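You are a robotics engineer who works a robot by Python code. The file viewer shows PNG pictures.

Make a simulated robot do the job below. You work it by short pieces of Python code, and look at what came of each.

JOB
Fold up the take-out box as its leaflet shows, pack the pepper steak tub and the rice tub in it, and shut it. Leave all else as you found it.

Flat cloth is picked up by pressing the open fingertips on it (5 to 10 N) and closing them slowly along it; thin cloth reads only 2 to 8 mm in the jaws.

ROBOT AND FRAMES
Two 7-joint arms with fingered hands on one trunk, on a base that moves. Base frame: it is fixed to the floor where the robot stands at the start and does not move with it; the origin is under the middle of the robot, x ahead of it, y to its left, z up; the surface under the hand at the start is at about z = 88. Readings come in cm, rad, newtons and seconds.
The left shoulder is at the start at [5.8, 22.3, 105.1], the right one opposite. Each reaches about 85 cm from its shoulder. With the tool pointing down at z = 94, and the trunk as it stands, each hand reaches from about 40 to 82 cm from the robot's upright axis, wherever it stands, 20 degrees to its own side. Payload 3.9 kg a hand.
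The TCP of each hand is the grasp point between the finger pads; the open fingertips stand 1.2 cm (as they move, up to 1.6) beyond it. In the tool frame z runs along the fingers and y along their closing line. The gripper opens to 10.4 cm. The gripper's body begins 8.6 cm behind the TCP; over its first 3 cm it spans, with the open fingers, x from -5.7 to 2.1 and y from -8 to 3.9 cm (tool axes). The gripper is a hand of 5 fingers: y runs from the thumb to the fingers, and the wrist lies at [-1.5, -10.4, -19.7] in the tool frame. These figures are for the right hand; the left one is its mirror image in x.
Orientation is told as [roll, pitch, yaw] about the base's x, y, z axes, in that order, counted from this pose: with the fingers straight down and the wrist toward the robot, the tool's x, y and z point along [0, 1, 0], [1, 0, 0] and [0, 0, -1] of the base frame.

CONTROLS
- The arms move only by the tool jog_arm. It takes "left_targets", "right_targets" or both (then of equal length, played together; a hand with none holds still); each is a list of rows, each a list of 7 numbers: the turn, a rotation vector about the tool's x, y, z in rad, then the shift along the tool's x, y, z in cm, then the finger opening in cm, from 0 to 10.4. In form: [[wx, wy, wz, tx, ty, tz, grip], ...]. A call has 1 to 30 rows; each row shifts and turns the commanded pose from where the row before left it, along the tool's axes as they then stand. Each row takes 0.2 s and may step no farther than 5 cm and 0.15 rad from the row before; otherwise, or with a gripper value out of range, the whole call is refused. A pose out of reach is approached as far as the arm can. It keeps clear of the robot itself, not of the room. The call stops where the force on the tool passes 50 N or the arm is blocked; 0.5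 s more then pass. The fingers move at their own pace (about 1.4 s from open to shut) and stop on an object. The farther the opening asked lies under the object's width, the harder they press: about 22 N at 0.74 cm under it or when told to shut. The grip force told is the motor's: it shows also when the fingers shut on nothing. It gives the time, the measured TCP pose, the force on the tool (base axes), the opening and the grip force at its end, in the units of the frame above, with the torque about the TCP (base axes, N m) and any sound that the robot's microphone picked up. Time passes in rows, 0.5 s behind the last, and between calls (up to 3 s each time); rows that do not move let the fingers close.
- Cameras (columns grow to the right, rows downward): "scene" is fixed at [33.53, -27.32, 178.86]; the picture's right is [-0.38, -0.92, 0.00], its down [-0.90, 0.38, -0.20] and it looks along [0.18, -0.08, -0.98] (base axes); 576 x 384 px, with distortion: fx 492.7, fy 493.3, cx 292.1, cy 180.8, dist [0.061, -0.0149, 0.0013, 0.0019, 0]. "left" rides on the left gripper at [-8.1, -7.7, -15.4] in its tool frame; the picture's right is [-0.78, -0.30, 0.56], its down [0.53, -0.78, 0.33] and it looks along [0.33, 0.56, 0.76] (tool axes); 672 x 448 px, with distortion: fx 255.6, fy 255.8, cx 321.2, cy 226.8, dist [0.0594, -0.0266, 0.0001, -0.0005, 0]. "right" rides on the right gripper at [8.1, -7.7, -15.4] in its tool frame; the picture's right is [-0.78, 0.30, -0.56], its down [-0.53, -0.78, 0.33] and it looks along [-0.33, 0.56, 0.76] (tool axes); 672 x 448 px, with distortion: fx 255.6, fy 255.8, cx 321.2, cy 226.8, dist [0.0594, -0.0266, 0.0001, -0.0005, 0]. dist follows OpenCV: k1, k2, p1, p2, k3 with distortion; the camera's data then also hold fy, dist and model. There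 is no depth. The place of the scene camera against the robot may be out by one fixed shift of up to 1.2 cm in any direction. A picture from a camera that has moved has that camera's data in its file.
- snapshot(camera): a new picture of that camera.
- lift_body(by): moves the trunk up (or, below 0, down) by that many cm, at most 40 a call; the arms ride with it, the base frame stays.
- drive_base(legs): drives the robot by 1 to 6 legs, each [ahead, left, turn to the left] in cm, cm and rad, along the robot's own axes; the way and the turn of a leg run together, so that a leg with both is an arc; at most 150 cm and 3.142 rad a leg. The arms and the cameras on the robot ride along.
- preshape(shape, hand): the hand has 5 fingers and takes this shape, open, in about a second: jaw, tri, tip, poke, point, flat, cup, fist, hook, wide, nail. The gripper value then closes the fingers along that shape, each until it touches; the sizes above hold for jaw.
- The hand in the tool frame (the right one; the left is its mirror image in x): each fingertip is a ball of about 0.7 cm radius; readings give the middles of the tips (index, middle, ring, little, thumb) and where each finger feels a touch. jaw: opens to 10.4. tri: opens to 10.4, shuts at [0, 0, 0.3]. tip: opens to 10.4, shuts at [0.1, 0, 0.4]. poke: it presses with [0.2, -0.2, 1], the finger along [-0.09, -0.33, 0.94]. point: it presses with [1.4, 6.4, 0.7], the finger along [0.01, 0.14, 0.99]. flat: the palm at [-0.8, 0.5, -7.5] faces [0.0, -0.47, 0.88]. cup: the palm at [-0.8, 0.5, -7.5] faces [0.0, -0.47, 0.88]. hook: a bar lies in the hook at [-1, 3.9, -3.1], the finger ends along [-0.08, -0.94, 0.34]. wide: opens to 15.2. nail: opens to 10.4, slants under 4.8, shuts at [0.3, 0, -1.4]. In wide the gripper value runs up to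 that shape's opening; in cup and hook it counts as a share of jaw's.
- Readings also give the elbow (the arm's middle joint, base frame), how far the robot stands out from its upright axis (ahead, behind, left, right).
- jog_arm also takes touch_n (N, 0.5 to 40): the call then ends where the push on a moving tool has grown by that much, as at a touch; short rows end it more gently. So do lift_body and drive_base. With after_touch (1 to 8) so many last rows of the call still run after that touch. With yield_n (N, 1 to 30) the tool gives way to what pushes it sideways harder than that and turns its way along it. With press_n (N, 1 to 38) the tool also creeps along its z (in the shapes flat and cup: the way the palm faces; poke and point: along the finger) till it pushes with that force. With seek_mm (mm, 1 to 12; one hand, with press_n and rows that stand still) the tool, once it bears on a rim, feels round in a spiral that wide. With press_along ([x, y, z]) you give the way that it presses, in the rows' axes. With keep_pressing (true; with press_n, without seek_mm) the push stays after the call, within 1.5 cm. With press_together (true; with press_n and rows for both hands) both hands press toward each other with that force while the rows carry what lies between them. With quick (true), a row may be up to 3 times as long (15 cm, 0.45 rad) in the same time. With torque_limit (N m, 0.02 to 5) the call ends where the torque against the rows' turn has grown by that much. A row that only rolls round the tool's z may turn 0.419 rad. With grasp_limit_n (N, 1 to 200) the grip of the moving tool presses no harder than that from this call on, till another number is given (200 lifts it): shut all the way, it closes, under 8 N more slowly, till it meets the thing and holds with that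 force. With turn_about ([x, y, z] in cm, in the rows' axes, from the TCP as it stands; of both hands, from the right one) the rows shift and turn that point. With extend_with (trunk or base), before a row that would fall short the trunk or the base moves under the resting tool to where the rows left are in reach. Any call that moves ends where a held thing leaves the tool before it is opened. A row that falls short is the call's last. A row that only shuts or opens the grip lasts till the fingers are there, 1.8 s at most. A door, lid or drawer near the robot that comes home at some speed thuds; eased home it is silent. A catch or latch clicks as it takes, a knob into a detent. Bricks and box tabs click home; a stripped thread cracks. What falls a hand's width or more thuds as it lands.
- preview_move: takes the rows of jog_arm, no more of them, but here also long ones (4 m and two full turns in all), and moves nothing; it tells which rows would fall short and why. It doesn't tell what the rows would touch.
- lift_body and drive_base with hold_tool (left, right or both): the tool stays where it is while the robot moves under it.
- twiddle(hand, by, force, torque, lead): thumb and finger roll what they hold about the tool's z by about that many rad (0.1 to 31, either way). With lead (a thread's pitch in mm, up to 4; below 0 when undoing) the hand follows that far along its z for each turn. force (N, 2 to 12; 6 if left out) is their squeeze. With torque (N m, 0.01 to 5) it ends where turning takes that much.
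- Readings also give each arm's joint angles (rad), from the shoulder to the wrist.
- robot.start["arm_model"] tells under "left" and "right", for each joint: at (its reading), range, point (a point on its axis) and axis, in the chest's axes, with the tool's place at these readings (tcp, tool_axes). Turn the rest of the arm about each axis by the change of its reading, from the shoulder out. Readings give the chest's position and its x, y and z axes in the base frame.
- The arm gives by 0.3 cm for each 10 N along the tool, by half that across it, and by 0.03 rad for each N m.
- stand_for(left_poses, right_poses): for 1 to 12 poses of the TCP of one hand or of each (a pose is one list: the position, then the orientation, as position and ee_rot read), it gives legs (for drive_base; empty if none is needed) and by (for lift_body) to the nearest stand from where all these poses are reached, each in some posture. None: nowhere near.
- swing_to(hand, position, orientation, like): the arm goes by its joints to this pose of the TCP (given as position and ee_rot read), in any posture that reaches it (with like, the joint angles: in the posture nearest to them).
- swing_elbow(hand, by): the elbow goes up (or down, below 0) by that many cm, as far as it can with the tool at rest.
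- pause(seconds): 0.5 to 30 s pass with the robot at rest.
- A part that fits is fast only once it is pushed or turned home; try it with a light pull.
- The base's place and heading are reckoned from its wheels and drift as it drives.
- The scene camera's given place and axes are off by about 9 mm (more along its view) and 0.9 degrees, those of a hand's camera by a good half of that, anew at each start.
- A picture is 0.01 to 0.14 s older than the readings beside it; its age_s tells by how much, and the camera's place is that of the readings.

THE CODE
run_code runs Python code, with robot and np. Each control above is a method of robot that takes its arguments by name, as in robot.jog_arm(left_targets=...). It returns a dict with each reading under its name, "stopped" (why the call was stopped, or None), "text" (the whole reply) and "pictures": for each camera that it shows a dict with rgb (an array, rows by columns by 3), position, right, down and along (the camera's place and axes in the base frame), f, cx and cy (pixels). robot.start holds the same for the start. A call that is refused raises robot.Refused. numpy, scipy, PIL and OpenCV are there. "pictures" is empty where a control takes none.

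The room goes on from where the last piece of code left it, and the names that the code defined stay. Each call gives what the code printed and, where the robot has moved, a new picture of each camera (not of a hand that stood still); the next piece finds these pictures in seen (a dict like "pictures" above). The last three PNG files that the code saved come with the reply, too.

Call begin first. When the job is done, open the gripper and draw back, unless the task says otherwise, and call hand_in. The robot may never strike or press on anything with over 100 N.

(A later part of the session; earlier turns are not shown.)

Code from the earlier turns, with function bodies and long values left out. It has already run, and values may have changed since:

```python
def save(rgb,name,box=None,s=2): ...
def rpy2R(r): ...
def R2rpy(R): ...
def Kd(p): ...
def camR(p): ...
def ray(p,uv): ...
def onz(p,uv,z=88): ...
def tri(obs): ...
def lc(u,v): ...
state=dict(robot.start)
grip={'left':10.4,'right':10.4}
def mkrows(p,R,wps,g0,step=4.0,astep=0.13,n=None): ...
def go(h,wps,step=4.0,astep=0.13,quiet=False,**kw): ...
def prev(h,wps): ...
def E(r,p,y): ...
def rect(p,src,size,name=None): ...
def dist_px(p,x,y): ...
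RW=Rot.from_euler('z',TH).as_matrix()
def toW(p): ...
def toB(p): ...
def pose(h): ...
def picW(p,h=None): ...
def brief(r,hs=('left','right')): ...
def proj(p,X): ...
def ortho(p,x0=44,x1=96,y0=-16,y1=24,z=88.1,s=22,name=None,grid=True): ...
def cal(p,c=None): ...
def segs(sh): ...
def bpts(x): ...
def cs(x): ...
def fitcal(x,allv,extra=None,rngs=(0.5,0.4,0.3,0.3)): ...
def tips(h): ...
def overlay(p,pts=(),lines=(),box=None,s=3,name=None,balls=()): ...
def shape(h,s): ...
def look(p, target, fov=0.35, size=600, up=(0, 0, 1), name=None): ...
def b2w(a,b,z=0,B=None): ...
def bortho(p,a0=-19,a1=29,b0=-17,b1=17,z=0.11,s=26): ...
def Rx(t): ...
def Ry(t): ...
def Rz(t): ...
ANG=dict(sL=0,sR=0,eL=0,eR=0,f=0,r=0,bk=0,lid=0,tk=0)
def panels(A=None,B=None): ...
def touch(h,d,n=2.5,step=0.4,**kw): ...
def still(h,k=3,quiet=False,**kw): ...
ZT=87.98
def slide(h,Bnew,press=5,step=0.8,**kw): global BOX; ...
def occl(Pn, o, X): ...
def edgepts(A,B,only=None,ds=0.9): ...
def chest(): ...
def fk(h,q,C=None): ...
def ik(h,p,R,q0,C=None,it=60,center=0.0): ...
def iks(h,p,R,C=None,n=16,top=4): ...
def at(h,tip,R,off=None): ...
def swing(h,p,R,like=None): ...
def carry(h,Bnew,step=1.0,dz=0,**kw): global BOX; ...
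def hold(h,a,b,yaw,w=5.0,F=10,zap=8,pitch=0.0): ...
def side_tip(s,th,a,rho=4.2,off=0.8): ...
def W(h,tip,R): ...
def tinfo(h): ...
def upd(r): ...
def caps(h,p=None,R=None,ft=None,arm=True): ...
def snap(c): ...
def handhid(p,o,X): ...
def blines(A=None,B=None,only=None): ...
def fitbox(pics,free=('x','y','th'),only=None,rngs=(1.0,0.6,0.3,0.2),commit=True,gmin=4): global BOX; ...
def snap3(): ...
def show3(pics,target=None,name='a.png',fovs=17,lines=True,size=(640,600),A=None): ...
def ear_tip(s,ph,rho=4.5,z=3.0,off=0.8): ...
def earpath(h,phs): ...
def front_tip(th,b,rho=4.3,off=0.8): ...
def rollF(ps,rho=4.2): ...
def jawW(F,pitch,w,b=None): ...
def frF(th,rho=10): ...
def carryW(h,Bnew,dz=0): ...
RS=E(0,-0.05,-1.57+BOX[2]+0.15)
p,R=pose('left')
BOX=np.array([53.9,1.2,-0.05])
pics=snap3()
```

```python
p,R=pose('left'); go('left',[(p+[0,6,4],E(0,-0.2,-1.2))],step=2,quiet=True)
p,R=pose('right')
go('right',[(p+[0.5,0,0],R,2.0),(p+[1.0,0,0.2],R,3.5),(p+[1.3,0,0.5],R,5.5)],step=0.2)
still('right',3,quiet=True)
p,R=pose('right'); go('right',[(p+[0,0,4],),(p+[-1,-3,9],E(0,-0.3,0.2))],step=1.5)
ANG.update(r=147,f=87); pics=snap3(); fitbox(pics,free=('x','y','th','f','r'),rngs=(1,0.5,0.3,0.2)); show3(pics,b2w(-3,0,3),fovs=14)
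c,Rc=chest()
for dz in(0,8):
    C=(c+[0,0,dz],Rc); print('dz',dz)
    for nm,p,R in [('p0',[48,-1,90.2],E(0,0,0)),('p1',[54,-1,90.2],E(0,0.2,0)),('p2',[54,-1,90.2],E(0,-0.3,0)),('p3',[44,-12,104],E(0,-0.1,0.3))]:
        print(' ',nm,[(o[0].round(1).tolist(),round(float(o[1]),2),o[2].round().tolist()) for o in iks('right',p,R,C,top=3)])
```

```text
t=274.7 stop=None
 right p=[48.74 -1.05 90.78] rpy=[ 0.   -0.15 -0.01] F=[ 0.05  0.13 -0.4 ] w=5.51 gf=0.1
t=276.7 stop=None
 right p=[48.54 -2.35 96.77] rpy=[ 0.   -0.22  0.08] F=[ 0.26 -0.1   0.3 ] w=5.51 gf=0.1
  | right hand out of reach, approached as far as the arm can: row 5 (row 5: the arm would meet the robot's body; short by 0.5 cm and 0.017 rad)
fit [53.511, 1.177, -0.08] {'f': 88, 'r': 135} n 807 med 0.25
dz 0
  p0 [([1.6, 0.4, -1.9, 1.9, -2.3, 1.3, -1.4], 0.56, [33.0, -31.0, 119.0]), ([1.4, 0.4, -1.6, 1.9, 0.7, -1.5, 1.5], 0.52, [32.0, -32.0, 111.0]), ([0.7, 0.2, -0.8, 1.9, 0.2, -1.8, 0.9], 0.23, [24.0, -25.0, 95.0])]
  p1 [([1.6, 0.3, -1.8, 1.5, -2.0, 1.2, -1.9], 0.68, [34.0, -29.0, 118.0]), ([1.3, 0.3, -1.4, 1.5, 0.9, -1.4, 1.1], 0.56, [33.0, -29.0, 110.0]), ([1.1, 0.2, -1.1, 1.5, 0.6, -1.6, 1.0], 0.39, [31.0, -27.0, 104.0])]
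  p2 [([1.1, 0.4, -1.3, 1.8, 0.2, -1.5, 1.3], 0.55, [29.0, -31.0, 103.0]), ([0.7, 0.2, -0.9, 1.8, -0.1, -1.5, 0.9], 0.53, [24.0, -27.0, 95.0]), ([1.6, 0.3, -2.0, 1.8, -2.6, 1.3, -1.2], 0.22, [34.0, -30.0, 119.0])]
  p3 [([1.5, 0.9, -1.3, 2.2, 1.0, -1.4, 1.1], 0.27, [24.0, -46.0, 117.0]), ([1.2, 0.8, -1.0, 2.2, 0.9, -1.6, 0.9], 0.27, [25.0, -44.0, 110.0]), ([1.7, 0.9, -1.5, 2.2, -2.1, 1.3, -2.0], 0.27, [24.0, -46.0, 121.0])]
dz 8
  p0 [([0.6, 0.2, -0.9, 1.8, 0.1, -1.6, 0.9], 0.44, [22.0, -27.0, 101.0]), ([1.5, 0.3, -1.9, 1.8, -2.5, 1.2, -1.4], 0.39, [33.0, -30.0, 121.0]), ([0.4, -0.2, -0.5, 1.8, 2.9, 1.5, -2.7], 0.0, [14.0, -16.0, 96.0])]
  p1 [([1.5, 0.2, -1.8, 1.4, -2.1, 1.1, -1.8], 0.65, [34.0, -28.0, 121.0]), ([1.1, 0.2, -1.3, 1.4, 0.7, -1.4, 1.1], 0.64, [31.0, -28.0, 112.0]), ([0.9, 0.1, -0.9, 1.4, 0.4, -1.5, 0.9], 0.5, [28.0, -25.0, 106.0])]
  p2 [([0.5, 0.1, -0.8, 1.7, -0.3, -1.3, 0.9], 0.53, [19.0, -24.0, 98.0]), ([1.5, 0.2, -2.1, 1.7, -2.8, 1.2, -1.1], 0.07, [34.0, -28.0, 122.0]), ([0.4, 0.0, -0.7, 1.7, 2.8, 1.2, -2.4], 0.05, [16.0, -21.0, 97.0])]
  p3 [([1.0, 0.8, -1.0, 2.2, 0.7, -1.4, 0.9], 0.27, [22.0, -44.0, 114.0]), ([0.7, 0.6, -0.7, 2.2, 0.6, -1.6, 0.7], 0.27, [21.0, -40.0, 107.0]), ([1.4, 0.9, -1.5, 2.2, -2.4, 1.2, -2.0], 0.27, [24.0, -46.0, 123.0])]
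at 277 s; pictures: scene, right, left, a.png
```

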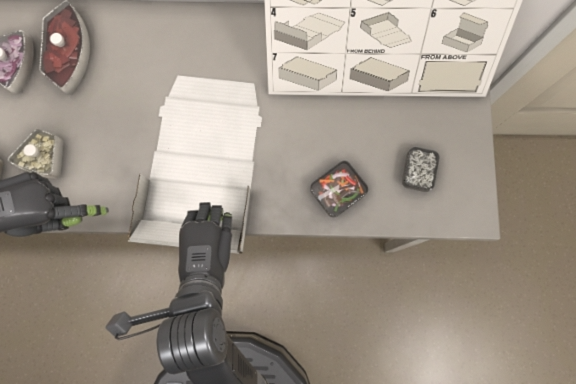

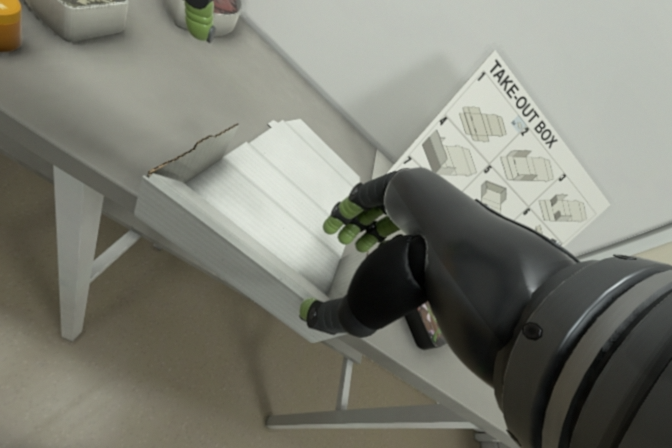

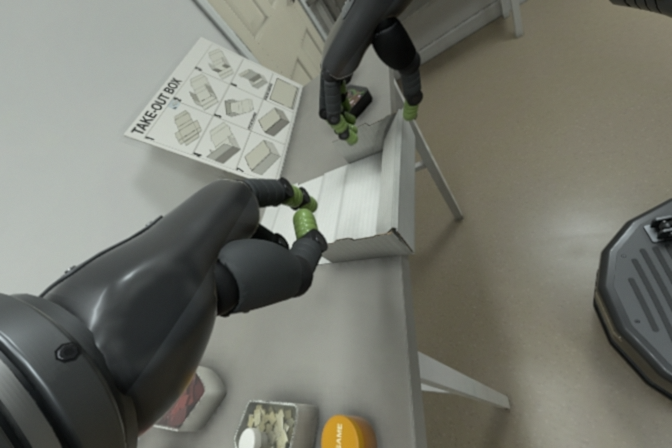

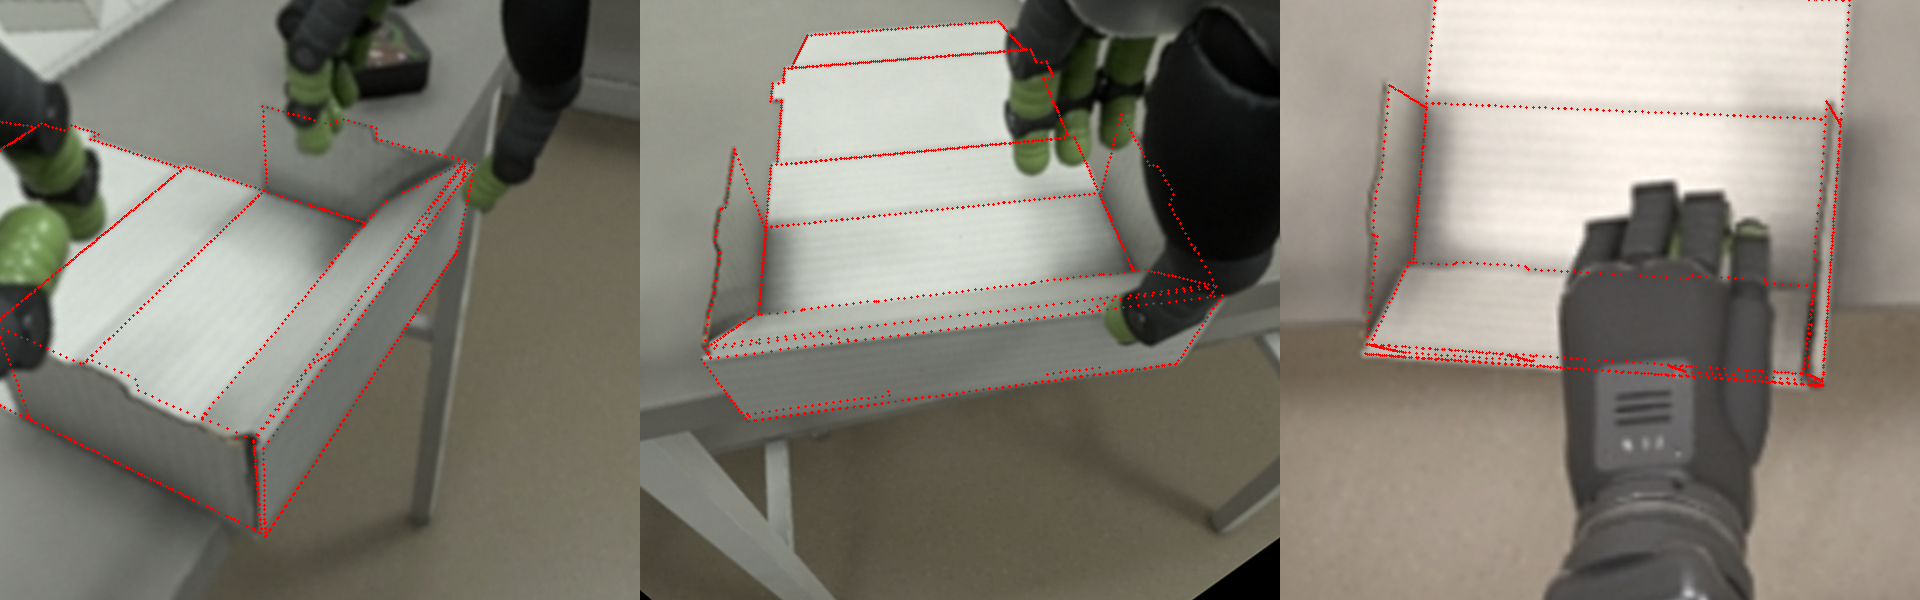

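```python
p,R=pose('right'); r=go('right',[(p+[-2,-3,4],E(0,-0.35,0.05)),([44,-16,108],E(0,-0.35,0.1))],step=2)
p=np.array([50,-16,110.]);R=E(0,0,0.2)
q,e,m,el=ik('right',p,R,[1.4,0.6,-1.4,1.9,0.8,-1.4,1.2]);print(q,e,m,el)
swing('right',p,R,q)
```

```text
t=278.0 stop=None
 right p=[ 45.82  -8.16 102.74] rpy=[ 0.   -0.35  0.05] F=[-0.32 -0.03 -0.4 ] w=5.51 gf=0.0
  | right hand out of reach, approached as far as the arm can: row 6 (row 6: joint 5, 7 at its end (1 is at the shoulder); short by 2.0 cm and 0.017 rad)
[ 1.63  0.82 -1.24  1.91  1.21 -1.48  0.86] 0.0011989114078082355 0.5321137144898409 [ 25.7  -44.35 119.9 ]
t=283.8 stop=None
 right p=[ 50.06 -16.1  109.91] rpy=[-0.  -0.   0.2] F=[-0.51  0.43  0.1 ] w=5.51 gf=0.2
  q [1.641, 0.815, -1.246, 1.918, 1.213, -1.482, 0.866] elbow [ 25.99 -44.42 120.18]
at 284 s; pictures: scene, right
```

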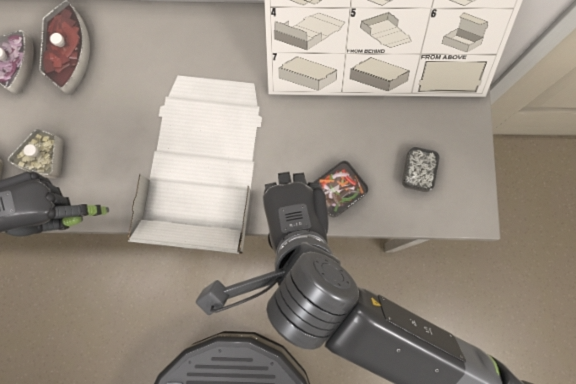

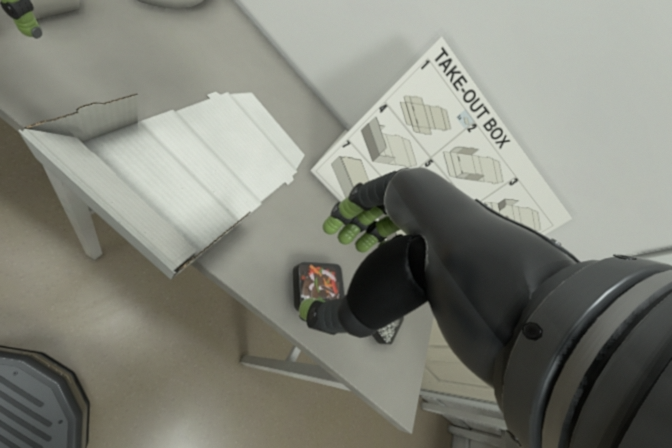

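```python
_upd=upd
LOG=[]
def upd(r):
    t=r.get('text',''); LOG.append(t)
    for l in t.split('\n'):
        if any(w in l.lower() for w in('sound','click','heard','thud','crack')): print('!!! SOUND:',l)
    return _upd(r)
pics=snap3(); fitbox(pics,free=('x','y','th','f','r'),rngs=(0.5,0.3,0.2))
h='right'; BR=0.5
def pinchW(a,z,w,pitch=0.0,dyaw=0.0,b=None): return (b2w(a,BR if b is None else b,z),E(0,pitch,BOX[2]+dyaw),w)
go(h,[pinchW(-4.3,12,5.5,-0.1),pinchW(-4.3,7.5,5.5,-0.1)],step=3)
r=go(h,[pinchW(-4.3,3.0,5.0,-0.1)],step=0.6,touch_n=6)
for a,z,w in[(-4.5,2.7,3.6),(-4.9,2.4,2.6),(-5.3,2.2,1.6)]:
    r=go(h,[pinchW(a,z,w,-0.05)],step=0.2,grasp_limit_n=15,quiet=True)
r=go(h,[pinchW(-5.7,2.1,0.0,-0.05,0.03)],step=0.2,grasp_limit_n=15); still(h,4)
ANG.update(r=180,f=89); pics=snap3(); fitbox(pics,rngs=(1,0.5,0.3,0.2)); show3(pics,b2w(-3,0,3),fovs=14)
```

```text
fit [53.415, 1.295, -0.084] {'f': 86, 'r': 135} n 1033 med 0.37
t=286.7 stop=None
 right p=[49.29  2.28 95.59] rpy=[ 0.   -0.09 -0.09] F=[-0.08  0.95  0.1 ] w=5.51 gf=0.0
t=288.9 stop=None
 right p=[49.04  2.07 91.17] rpy=[ 0.   -0.1  -0.09] F=[-1.46  1.11  0.  ] w=5.09 gf=0.1
t=294.1 stop=None
 right p=[47.62  2.28 90.06] rpy=[-0.   -0.05 -0.05] F=[ 0.17 -0.14  0.2 ] w=0.66 gf=15.1
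  | right_touch: [[0.65, 0.55, 0.41], [-1.09, 0.48, 0.32], [-2.69, 0.29, -0.08], -, [0.01, -0.18, 0.22]]
t=295.1 stop=None
 right p=[47.63  2.27 90.05] rpy=[-0.   -0.05 -0.05] F=[-0.49  0.12  0.3 ] w=0.60 gf=15.3
  | left_mean force: [0.09, -0.07, -0.06]
  | right_mean force: [-0.01, 0.24, -0.15]
  | right_touch: [[0.49, 0.44, 0.32], [-1.14, 0.35, 0.28], -, [-4.2, 0.19, -1.17], [0.01, -0.26, 0.24]]
fit [53.473, 1.026, -0.113] {} n 684 med 0.37
at 295 s; pictures: scene, right, a.png
```

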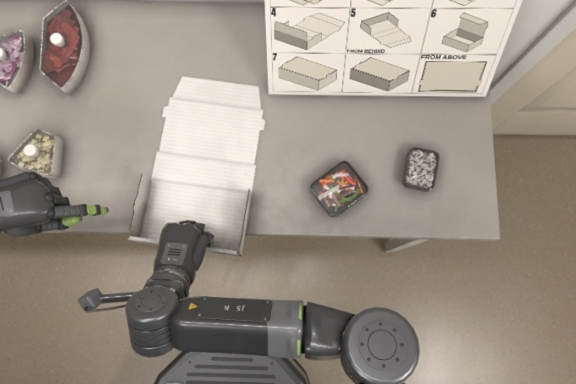

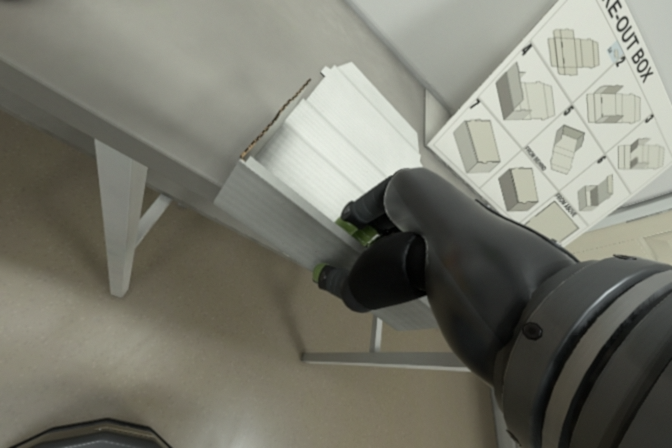

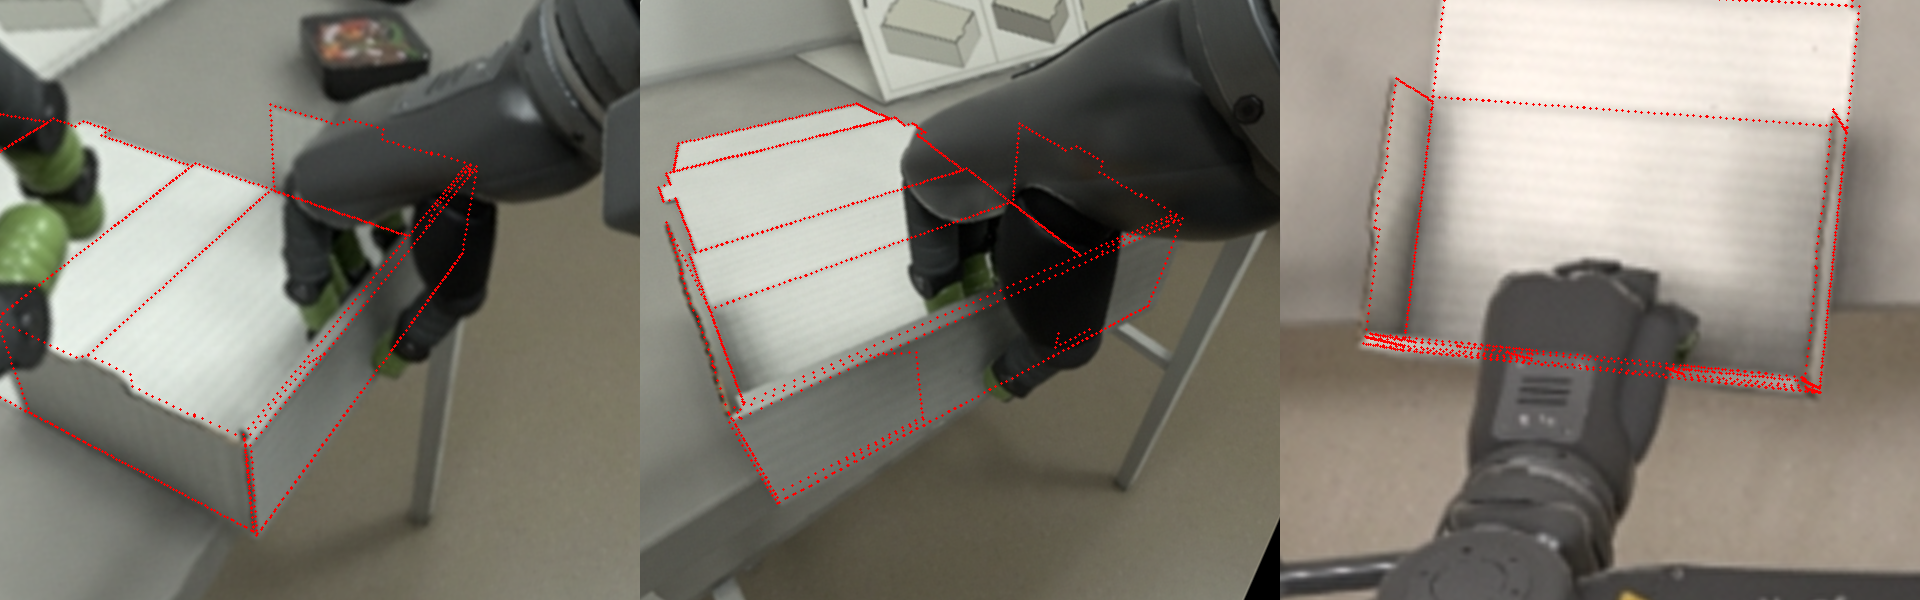

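```python
prev(h,[carryW(h,[55,2.3,0.0],0.05),carryW(h,[59.5,2.5,0.0],0.05)])
carry(h,[55,2.3,0.0],dz=0.05,step=0.6,touch_n=8); carry(h,[59.5,2.5,0.0],step=0.8,touch_n=8)
pics=snap3(); fitbox(pics,rngs=(1.5,1,0.5,0.3,0.2)); show3(pics,b2w(-5,5,4),fovs=8,lines=False); print(state['right_joint angles'])
```

```text
every row is in reach
right fingertips at the last pose, as now bent (base frame): [[53.8, -12.2, 89.9], [53.3, -13.8, 89.9], [52.7, -15.3, 90.3], [51.9, -16.7, 91.3], [52.0, -12.2, 89.9]]
t=296.2 stop=None
 right p=[49.01  2.77 90.1 ] rpy=[ 0.   -0.04  0.06] F=[-0.79  0.31 -0.4 ] w=0.53 gf=15.4
  | right_touch: [[0.67, 0.38, 0.32], [-0.98, 0.31, 0.27], -, [-4.17, 0.06, -1.32], [0.0, -0.18, 0.24]]
t=298.5 stop=None
 right p=[53.69  3.1  90.13] rpy=[ 0.   -0.04  0.06] F=[ 0.55 -0.52 -0.7 ] w=0.50 gf=14.8
  | right_touch: [[0.63, 0.32, 0.31], [-1.01, 0.29, 0.36], -, [-4.23, 0.08, -1.27], [-0.09, -0.17, 0.23]]
fit [59.665, 2.457, -0.013] {} n 566 med 0.43
[1.388, 0.253, -1.574, 1.595, 0.682, -1.346, 1.381]
at 299 s; pictures: scene, right, a.png
```

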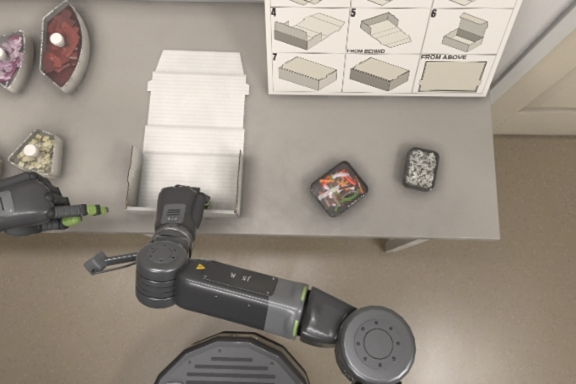

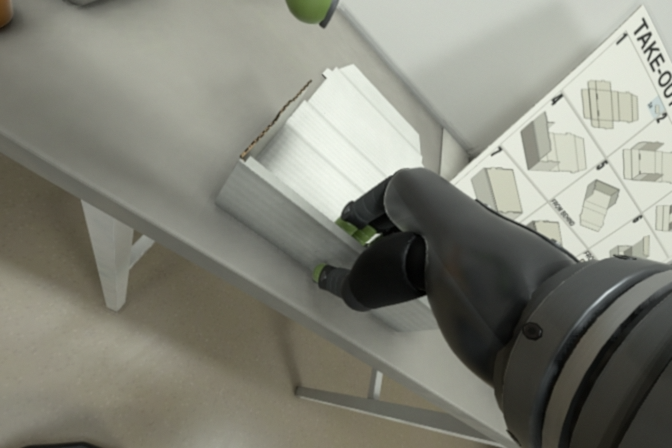

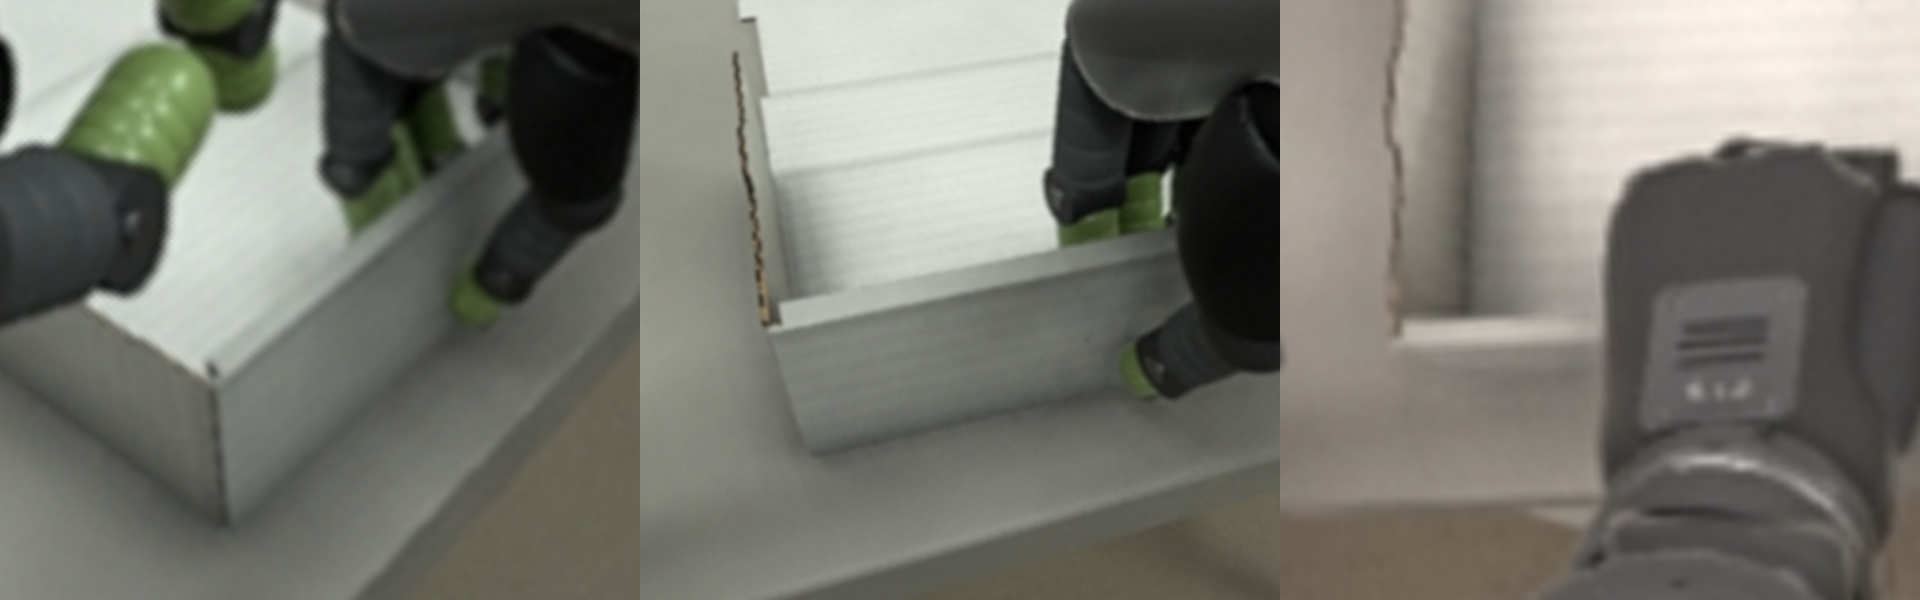

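```python
def virt(pics,target,fovs,size=(640,600)):
    out=[]
    for p in pics:
        q=cal(p); d=np.linalg.norm(target-q['position']); a=(target-q['position'])/d
        out.append(look(p,target,min(0.9,fovs/d),size,up=(1,0,0) if a[2]<-0.9 else (0,0,1)))
    return out
def w2b(X): return (np.array(X,float)-[BOX[0],BOX[1],ZT])@Rz(BOX[2])
V=virt(pics,b2w(-5,5,4),8)
for n,a,b in[('ridge',(213,360),(782-640,302)),('walltop',(217,385),(768-640,331)),('wallbot',(226,527),(815-640,455))]:
    X,e=tri([(V[0],a),(V[1],b)]); print(n,w2b(X),e)
RS=E(0,-0.05,-1.57)
tgt=b2w(-5.6,6.5,0)
prev('left',[W('left',tgt+[0,0,10],RS),W('left',tgt+[0,0,6],RS)])
go('left',[W('left',tgt+[0,3,11],RS),W('left',tgt+[0,0,7.8],RS)],step=1.5)
go('left',[W('left',tgt+[0,0,7.3],RS)],step=0.2); print(w2b(tips('left')[0]))
pics=snap3(); show3(pics,b2w(-5.6,6.5,6),fovs=5,lines=False)
```

```text
ridge [-5.34  9.16  5.49] [0.05328027185431336, 0.05328027185431158]
walltop [-5.84  9.55  5.29] [0.004571231588554711, 0.004571231588544214]
wallbot [-5.72  9.42 -0.38] [0.12682124044418103, 0.12682124044416182]
every row is in reach
left fingertips at the last pose, as now bent (base frame): [[55.5, -7.2, 93.9], [60.4, -1.5, 99.2], [62.0, -1.8, 99.8], [63.1, -2.3, 100.2], [56.5, -4.1, 96.3]]
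t=300.4 stop=None
 left p=[55.47 15.23 95.16] rpy=[-0.   -0.05 -1.57] F=[-0.58  0.08 -0.1 ] w=9.58 gf=0.2
  | right_touch: [[0.69, 0.38, 0.36], [-1.06, 0.27, 0.34], -, [-4.17, 0.22, -1.19], [-0.13, -0.19, 0.22]]
t=301.1 stop=None
 left p=[55.53 15.31 95.08] rpy=[-0.   -0.05 -1.58] F=[-0.35 -0.7  -1.2 ] w=9.58 gf=0.0
  | right_touch: [[0.66, 0.37, 0.38], [-1.05, 0.3, 0.31], -, [-4.27, 0.25, -1.22], [-0.06, -0.27, 0.22]]
[-5.64  6.63  7.5 ]
at 301 s; pictures: scene, left, a.png
```

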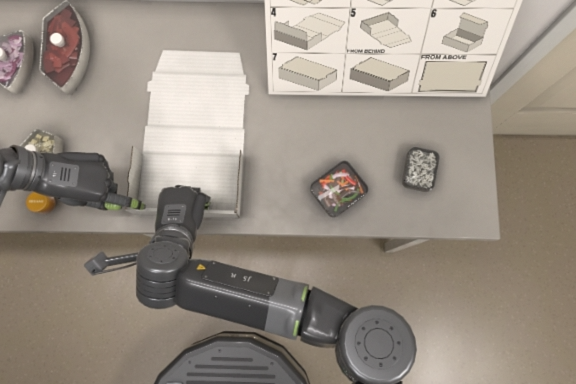

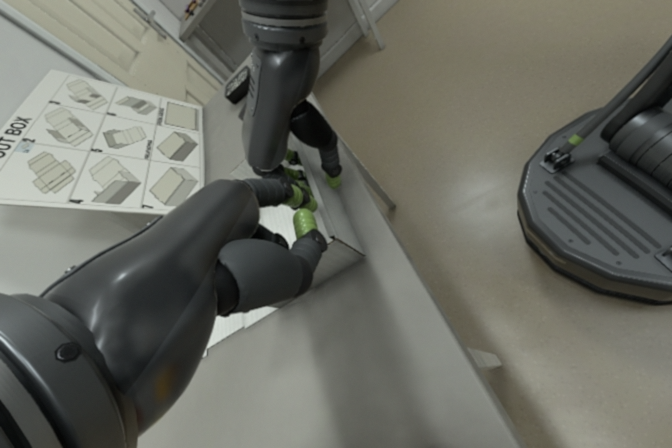

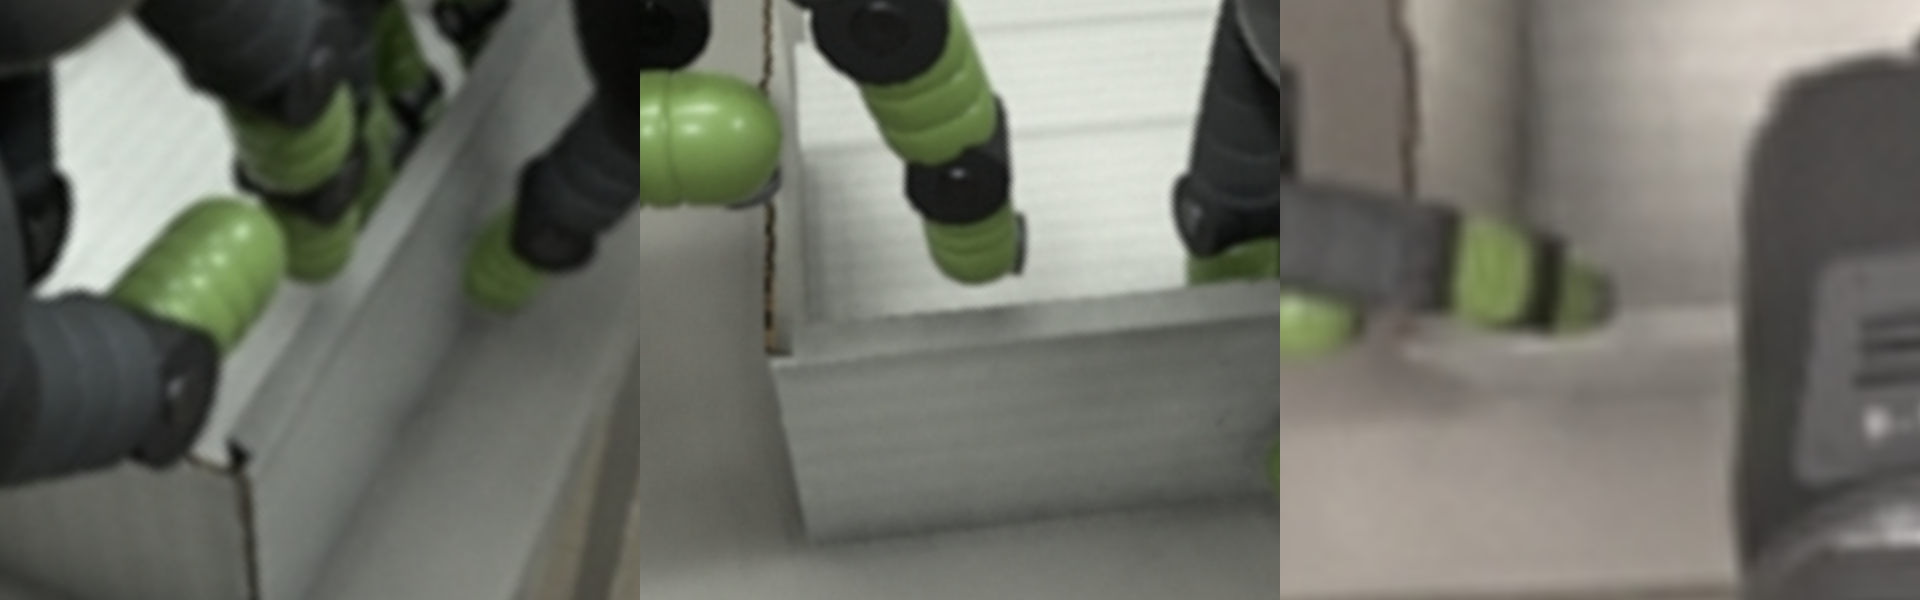

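```python
r=touch('left',[0.05,0,-1.45],n=3,step=0.1); r=still('left',2); print(w2b(tips('left')[0]),state['left_fingertips'][0])
pics=snap3(); show3(pics,b2w(-5.6,6.5,6),fovs=5,lines=False)
```

```text
t=304.5 stop=stopped in row 14 (left hand): the force on the tool changed by as much as was asked; the commanded pose now lies on the row's line, as far along as the tool got
 left p=[55.61 15.31 94.13] rpy=[-0.   -0.05 -1.58] F=[-0.05  0.63  1.1 ] w=0.00 gf=0.1
  | left_touch: [[-1.6, 6.22, 0.61], -, -, -, -]
  | right_touch: [[0.72, 0.39, 0.38], [-1.13, 0.26, 0.35], -, [-4.2, 0.14, -1.16], [-0.1, -0.39, 0.29]]
  | stopped in row 14 (left hand): the force on the tool changed by as much as was asked; the commanded pose now lies on the row's line, as far along as the tool got
t=305.4 stop=None
 left p=[55.52 15.23 94.09] rpy=[-0.   -0.05 -1.57] F=[ 0.43 -0.25  0.4 ] w=0.00 gf=0.1
  | left_mean force: [0.23, 0.55, 1.16]
  | left_touch: [[-1.54, 6.25, 0.46], -, -, -, -]
  | right_mean force: [-0.5, 0.11, -0.06]
  | right_touch: [[0.58, 0.41, 0.29], [-0.99, 0.28, 0.18], -, [-4.19, 0.1, -1.15], [-0.07, -0.37, 0.16]]
[-5.74  6.34  6.44] [-1.48, 6.37, 0.0]
at 305 s; pictures: scene, left, a.png
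```

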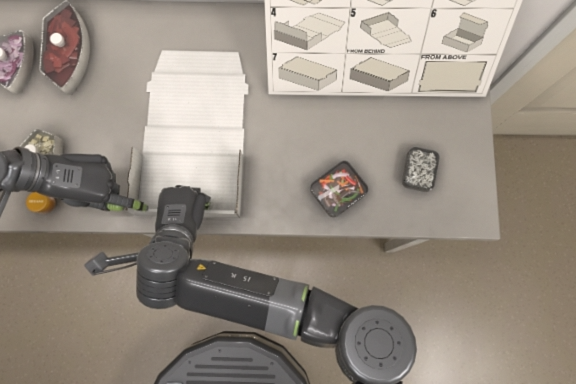

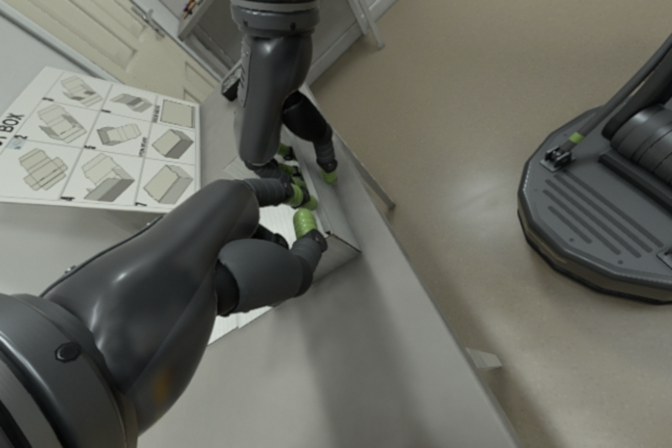

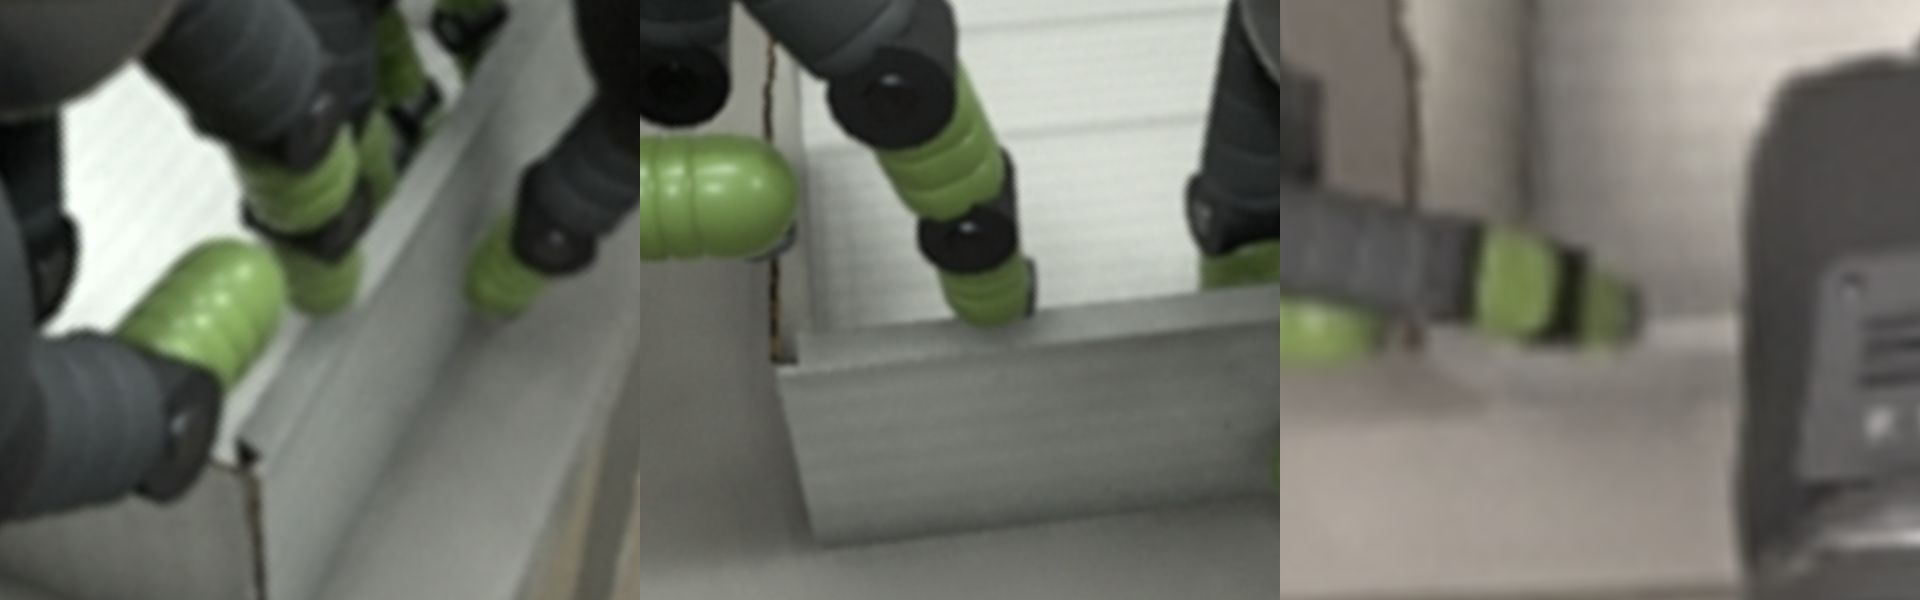

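```python
def rel(h,d,n=1,quiet=True,**kw):
    p,R=pose(h); v=(R.T@np.array(d,float)/n).tolist()
    r=upd(robot.jog_arm(**{h+'_targets':[[0,0,0,*v,float(grip[h])]]*n+[[0,0,0,0,0,0,float(grip[h])]]*2},**kw))
    if not quiet: brief(r,(h,))
    return r
def MF(h): return RW.T@np.array(state.get(h+'_mean force',state[h+'_contact_force']))
rel('left',[0,0,-0.12]); print(MF('left'))
still('right',2,grasp_limit_n=9,quiet=True)
for i in range(6):
    r=rel('left',[0.03,0,-0.12]); print(w2b(tips('left')[0]),MF('left'),state.get('left_touch'),state['right_width'],r['stopped'])
    if MF('left')[2]>16 or not state.get('left_touch'): break
pics=snap3(); show3(pics,b2w(-5.6,6.5,6),fovs=5,lines=False)
```

```text
[ 0.43 -0.57  1.79]
[-5.7   6.25  6.43] [0.33 0.37 4.26] [[-1.68, 6.59, 0.55], None, None, None, None] 0.39 None
[-5.68  6.24  6.42] [-0.19  0.78  5.33] [[-1.68, 6.62, 0.53], None, None, None, None] 0.39 None
[-5.69  6.27  6.25] [-1.04  1.64  6.66] [[-1.74, 6.68, 0.47], None, None, None, None] 0.39 None
[-5.6   6.31  6.37] [-0.41  0.44  7.8 ] [[-1.73, 6.83, 0.46], None, None, None, None] 0.39 None
[-5.48  6.34  6.25] [-1.46  1.87  9.65] [[-1.59, 6.69, 0.52], None, None, None, None] 0.39 None
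[-5.53  6.36  6.16] [-1.87  1.3   9.83] [[-1.76, 6.8, 0.41], None, None, None, None] 0.44 None
at 312 s; pictures: scene, left, a.png
```

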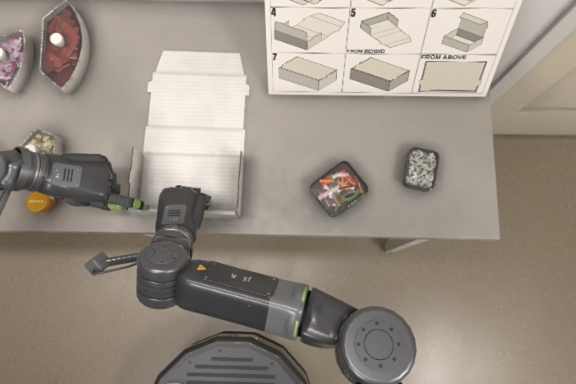

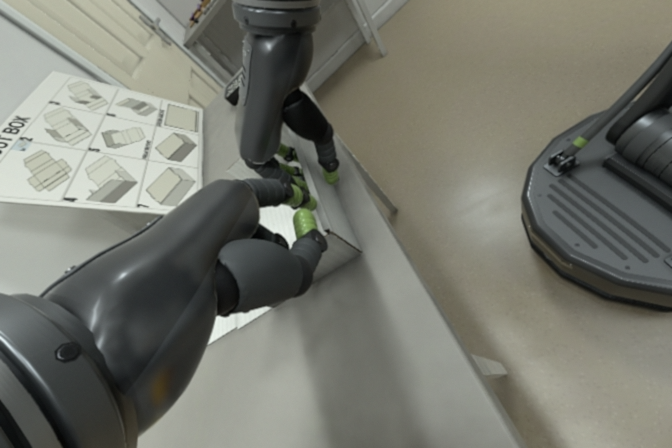

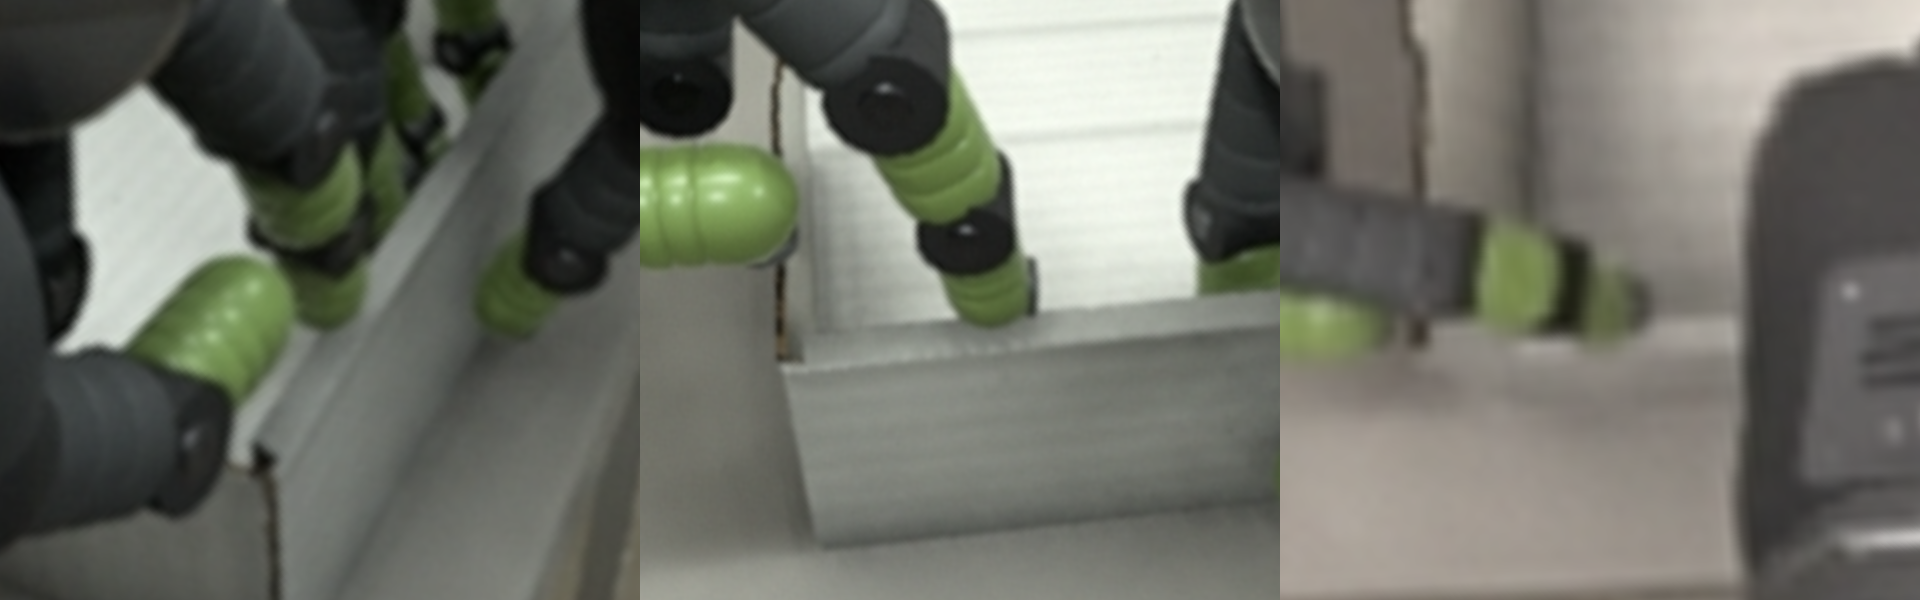

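```python
still('right',3,grasp_limit_n=5,quiet=True); print(state['right_width'],state['right_grip_force'],MF('left'))
for i in range(8):
    r=rel('left',[0.0,0,-0.12]); print(w2b(tips('left')[0]),MF('left'),state.get('left_touch')[0] if state.get('left_touch') else None,state['left_fingertips'][0],state['right_width'],r['stopped'])
    if MF('left')[2]>19 or not state.get('left_touch'): break
pics=snap3(); show3(pics,b2w(-5.6,6.5,6),fovs=5,lines=False)
```

```text
0.53 4.9 [-2.63  0.44  9.6 ]
[-5.37  6.34  6.25] [-2.09  0.27 10.8 ] [-1.74, 6.68, 0.5] [-1.31, 6.31, -0.01] 0.42 None
[-5.41  6.41  6.03] [-1.89  1.38 13.  ] [-1.73, 6.66, 0.52] [-1.41, 6.21, 0.19] 0.37 None
[-5.48  6.22  6.21] [-1.46  0.9  12.37] [-1.73, 6.83, 0.49] [-1.44, 6.37, -0.05] 0.37 None
[-5.48  6.29  6.1 ] [-1.11  1.16 13.23] [-1.62, 6.74, 0.53] [-1.43, 6.33, 0.04] 0.37 None
!!! SOUND: heard: click, click
[-5.46  6.27  6.09] [-1.3   1.59 16.15] [-1.64, 6.7, 0.45] [-1.38, 6.21, 0.04] 0.41 None
[-5.36  6.3   6.07] [-1.03  2.88 17.89] [-1.73, 6.75, 0.54] [-1.26, 6.36, 0.04] 0.36 None
[-5.57  6.23  6.08] [-1.27  3.73 18.87] [-1.71, 6.73, 0.55] [-1.46, 6.36, -0.03] 0.36 None
[-5.61  6.36  6.01] [ 0.2   3.78 19.95] [-1.7, 6.82, 0.53] [-1.46, 6.36, -0.03] 0.36 None
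at 321 s; pictures: scene, left, a.png
```

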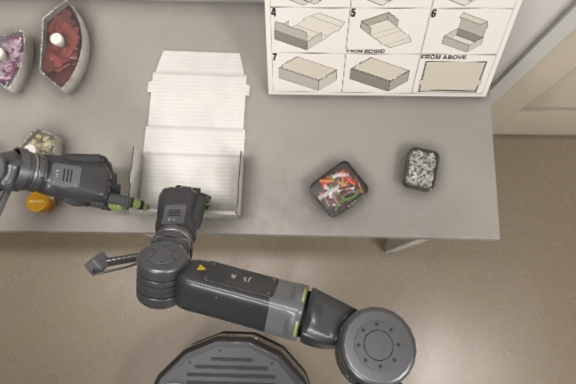

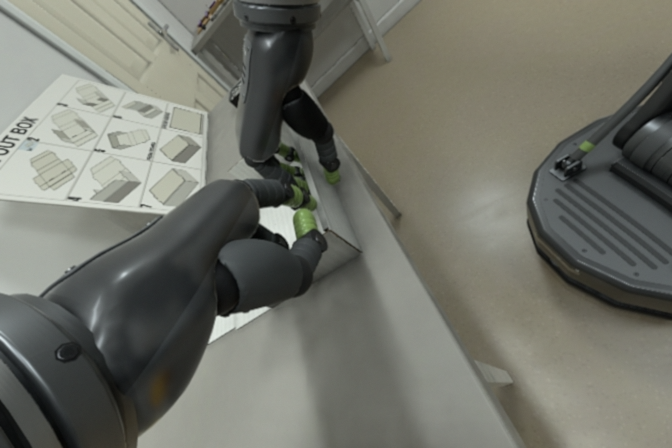

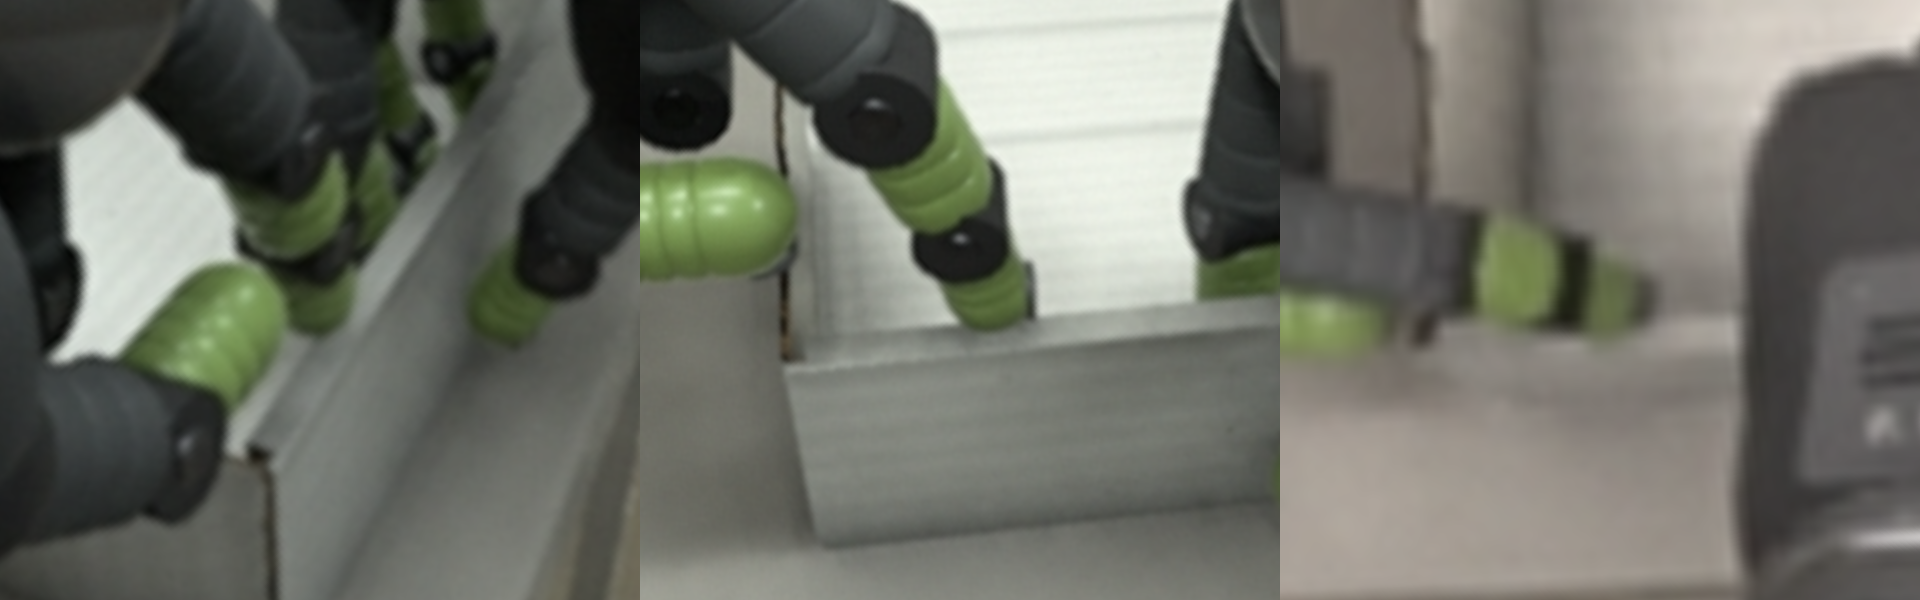

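```python
go('right',[(None,None,3.5)]); still('right',2,quiet=True)
p,R=pose('left'); go('left',[(p+[0,0,1.2],),(p+[0,2,5],)],step=0.6)
still('right',3)
p,R=pose('right'); go('right',[(p+[0,0,7],),(p+[-3,-12,12],E(0,-0.15,0.3))],step=2)
ANG.update(r=180,f=90); pics=snap3(); fitbox(pics,free=('x','y','th','f','r','sL','sR'),rngs=(0.6,0.3,0.2)); show3(pics,b2w(-2,0,3),fovs=14)
```

```text
t=322.9 stop=None
 right p=[53.51  3.11 90.17] rpy=[ 0.   -0.05  0.06] F=[0.18 0.08 0.5 ] w=3.58 gf=0.2
  | left_mean force: [1.15, 2.35, 19.89]
  | left_touch: [[-1.76, 6.63, 0.48], -, -, -, -]
  | right_mean force: [0.06, -0.34, -0.26]
t=326.0 stop=None
 left p=[55.71 17.09 97.3 ] rpy=[ 0.   -0.05 -1.57] F=[ 0.7  -0.35  0.3 ] w=0.00 gf=0.1
t=327.3 stop=None
 right p=[53.67  2.89 90.11] rpy=[ 0.   -0.04  0.06] F=[-0.39  0.16 -0.6 ] w=3.58 gf=0.0
  | left_mean force: [0.06, 0.13, 0.09]
  | right_mean force: [0.14, -0.04, -0.1]
t=330.3 stop=None
 right p=[ 50.64  -9.11 102.03] rpy=[-0.   -0.15  0.3 ] F=[ 0.1   0.26 -1.2 ] w=3.58 gf=0.0
fit [59.513, 2.812, -0.043] {'f': 86, 'r': 185, 'sL': 96, 'sR': 95} n 657 med 0.16
at 330 s; pictures: scene, right, left, a.png
```

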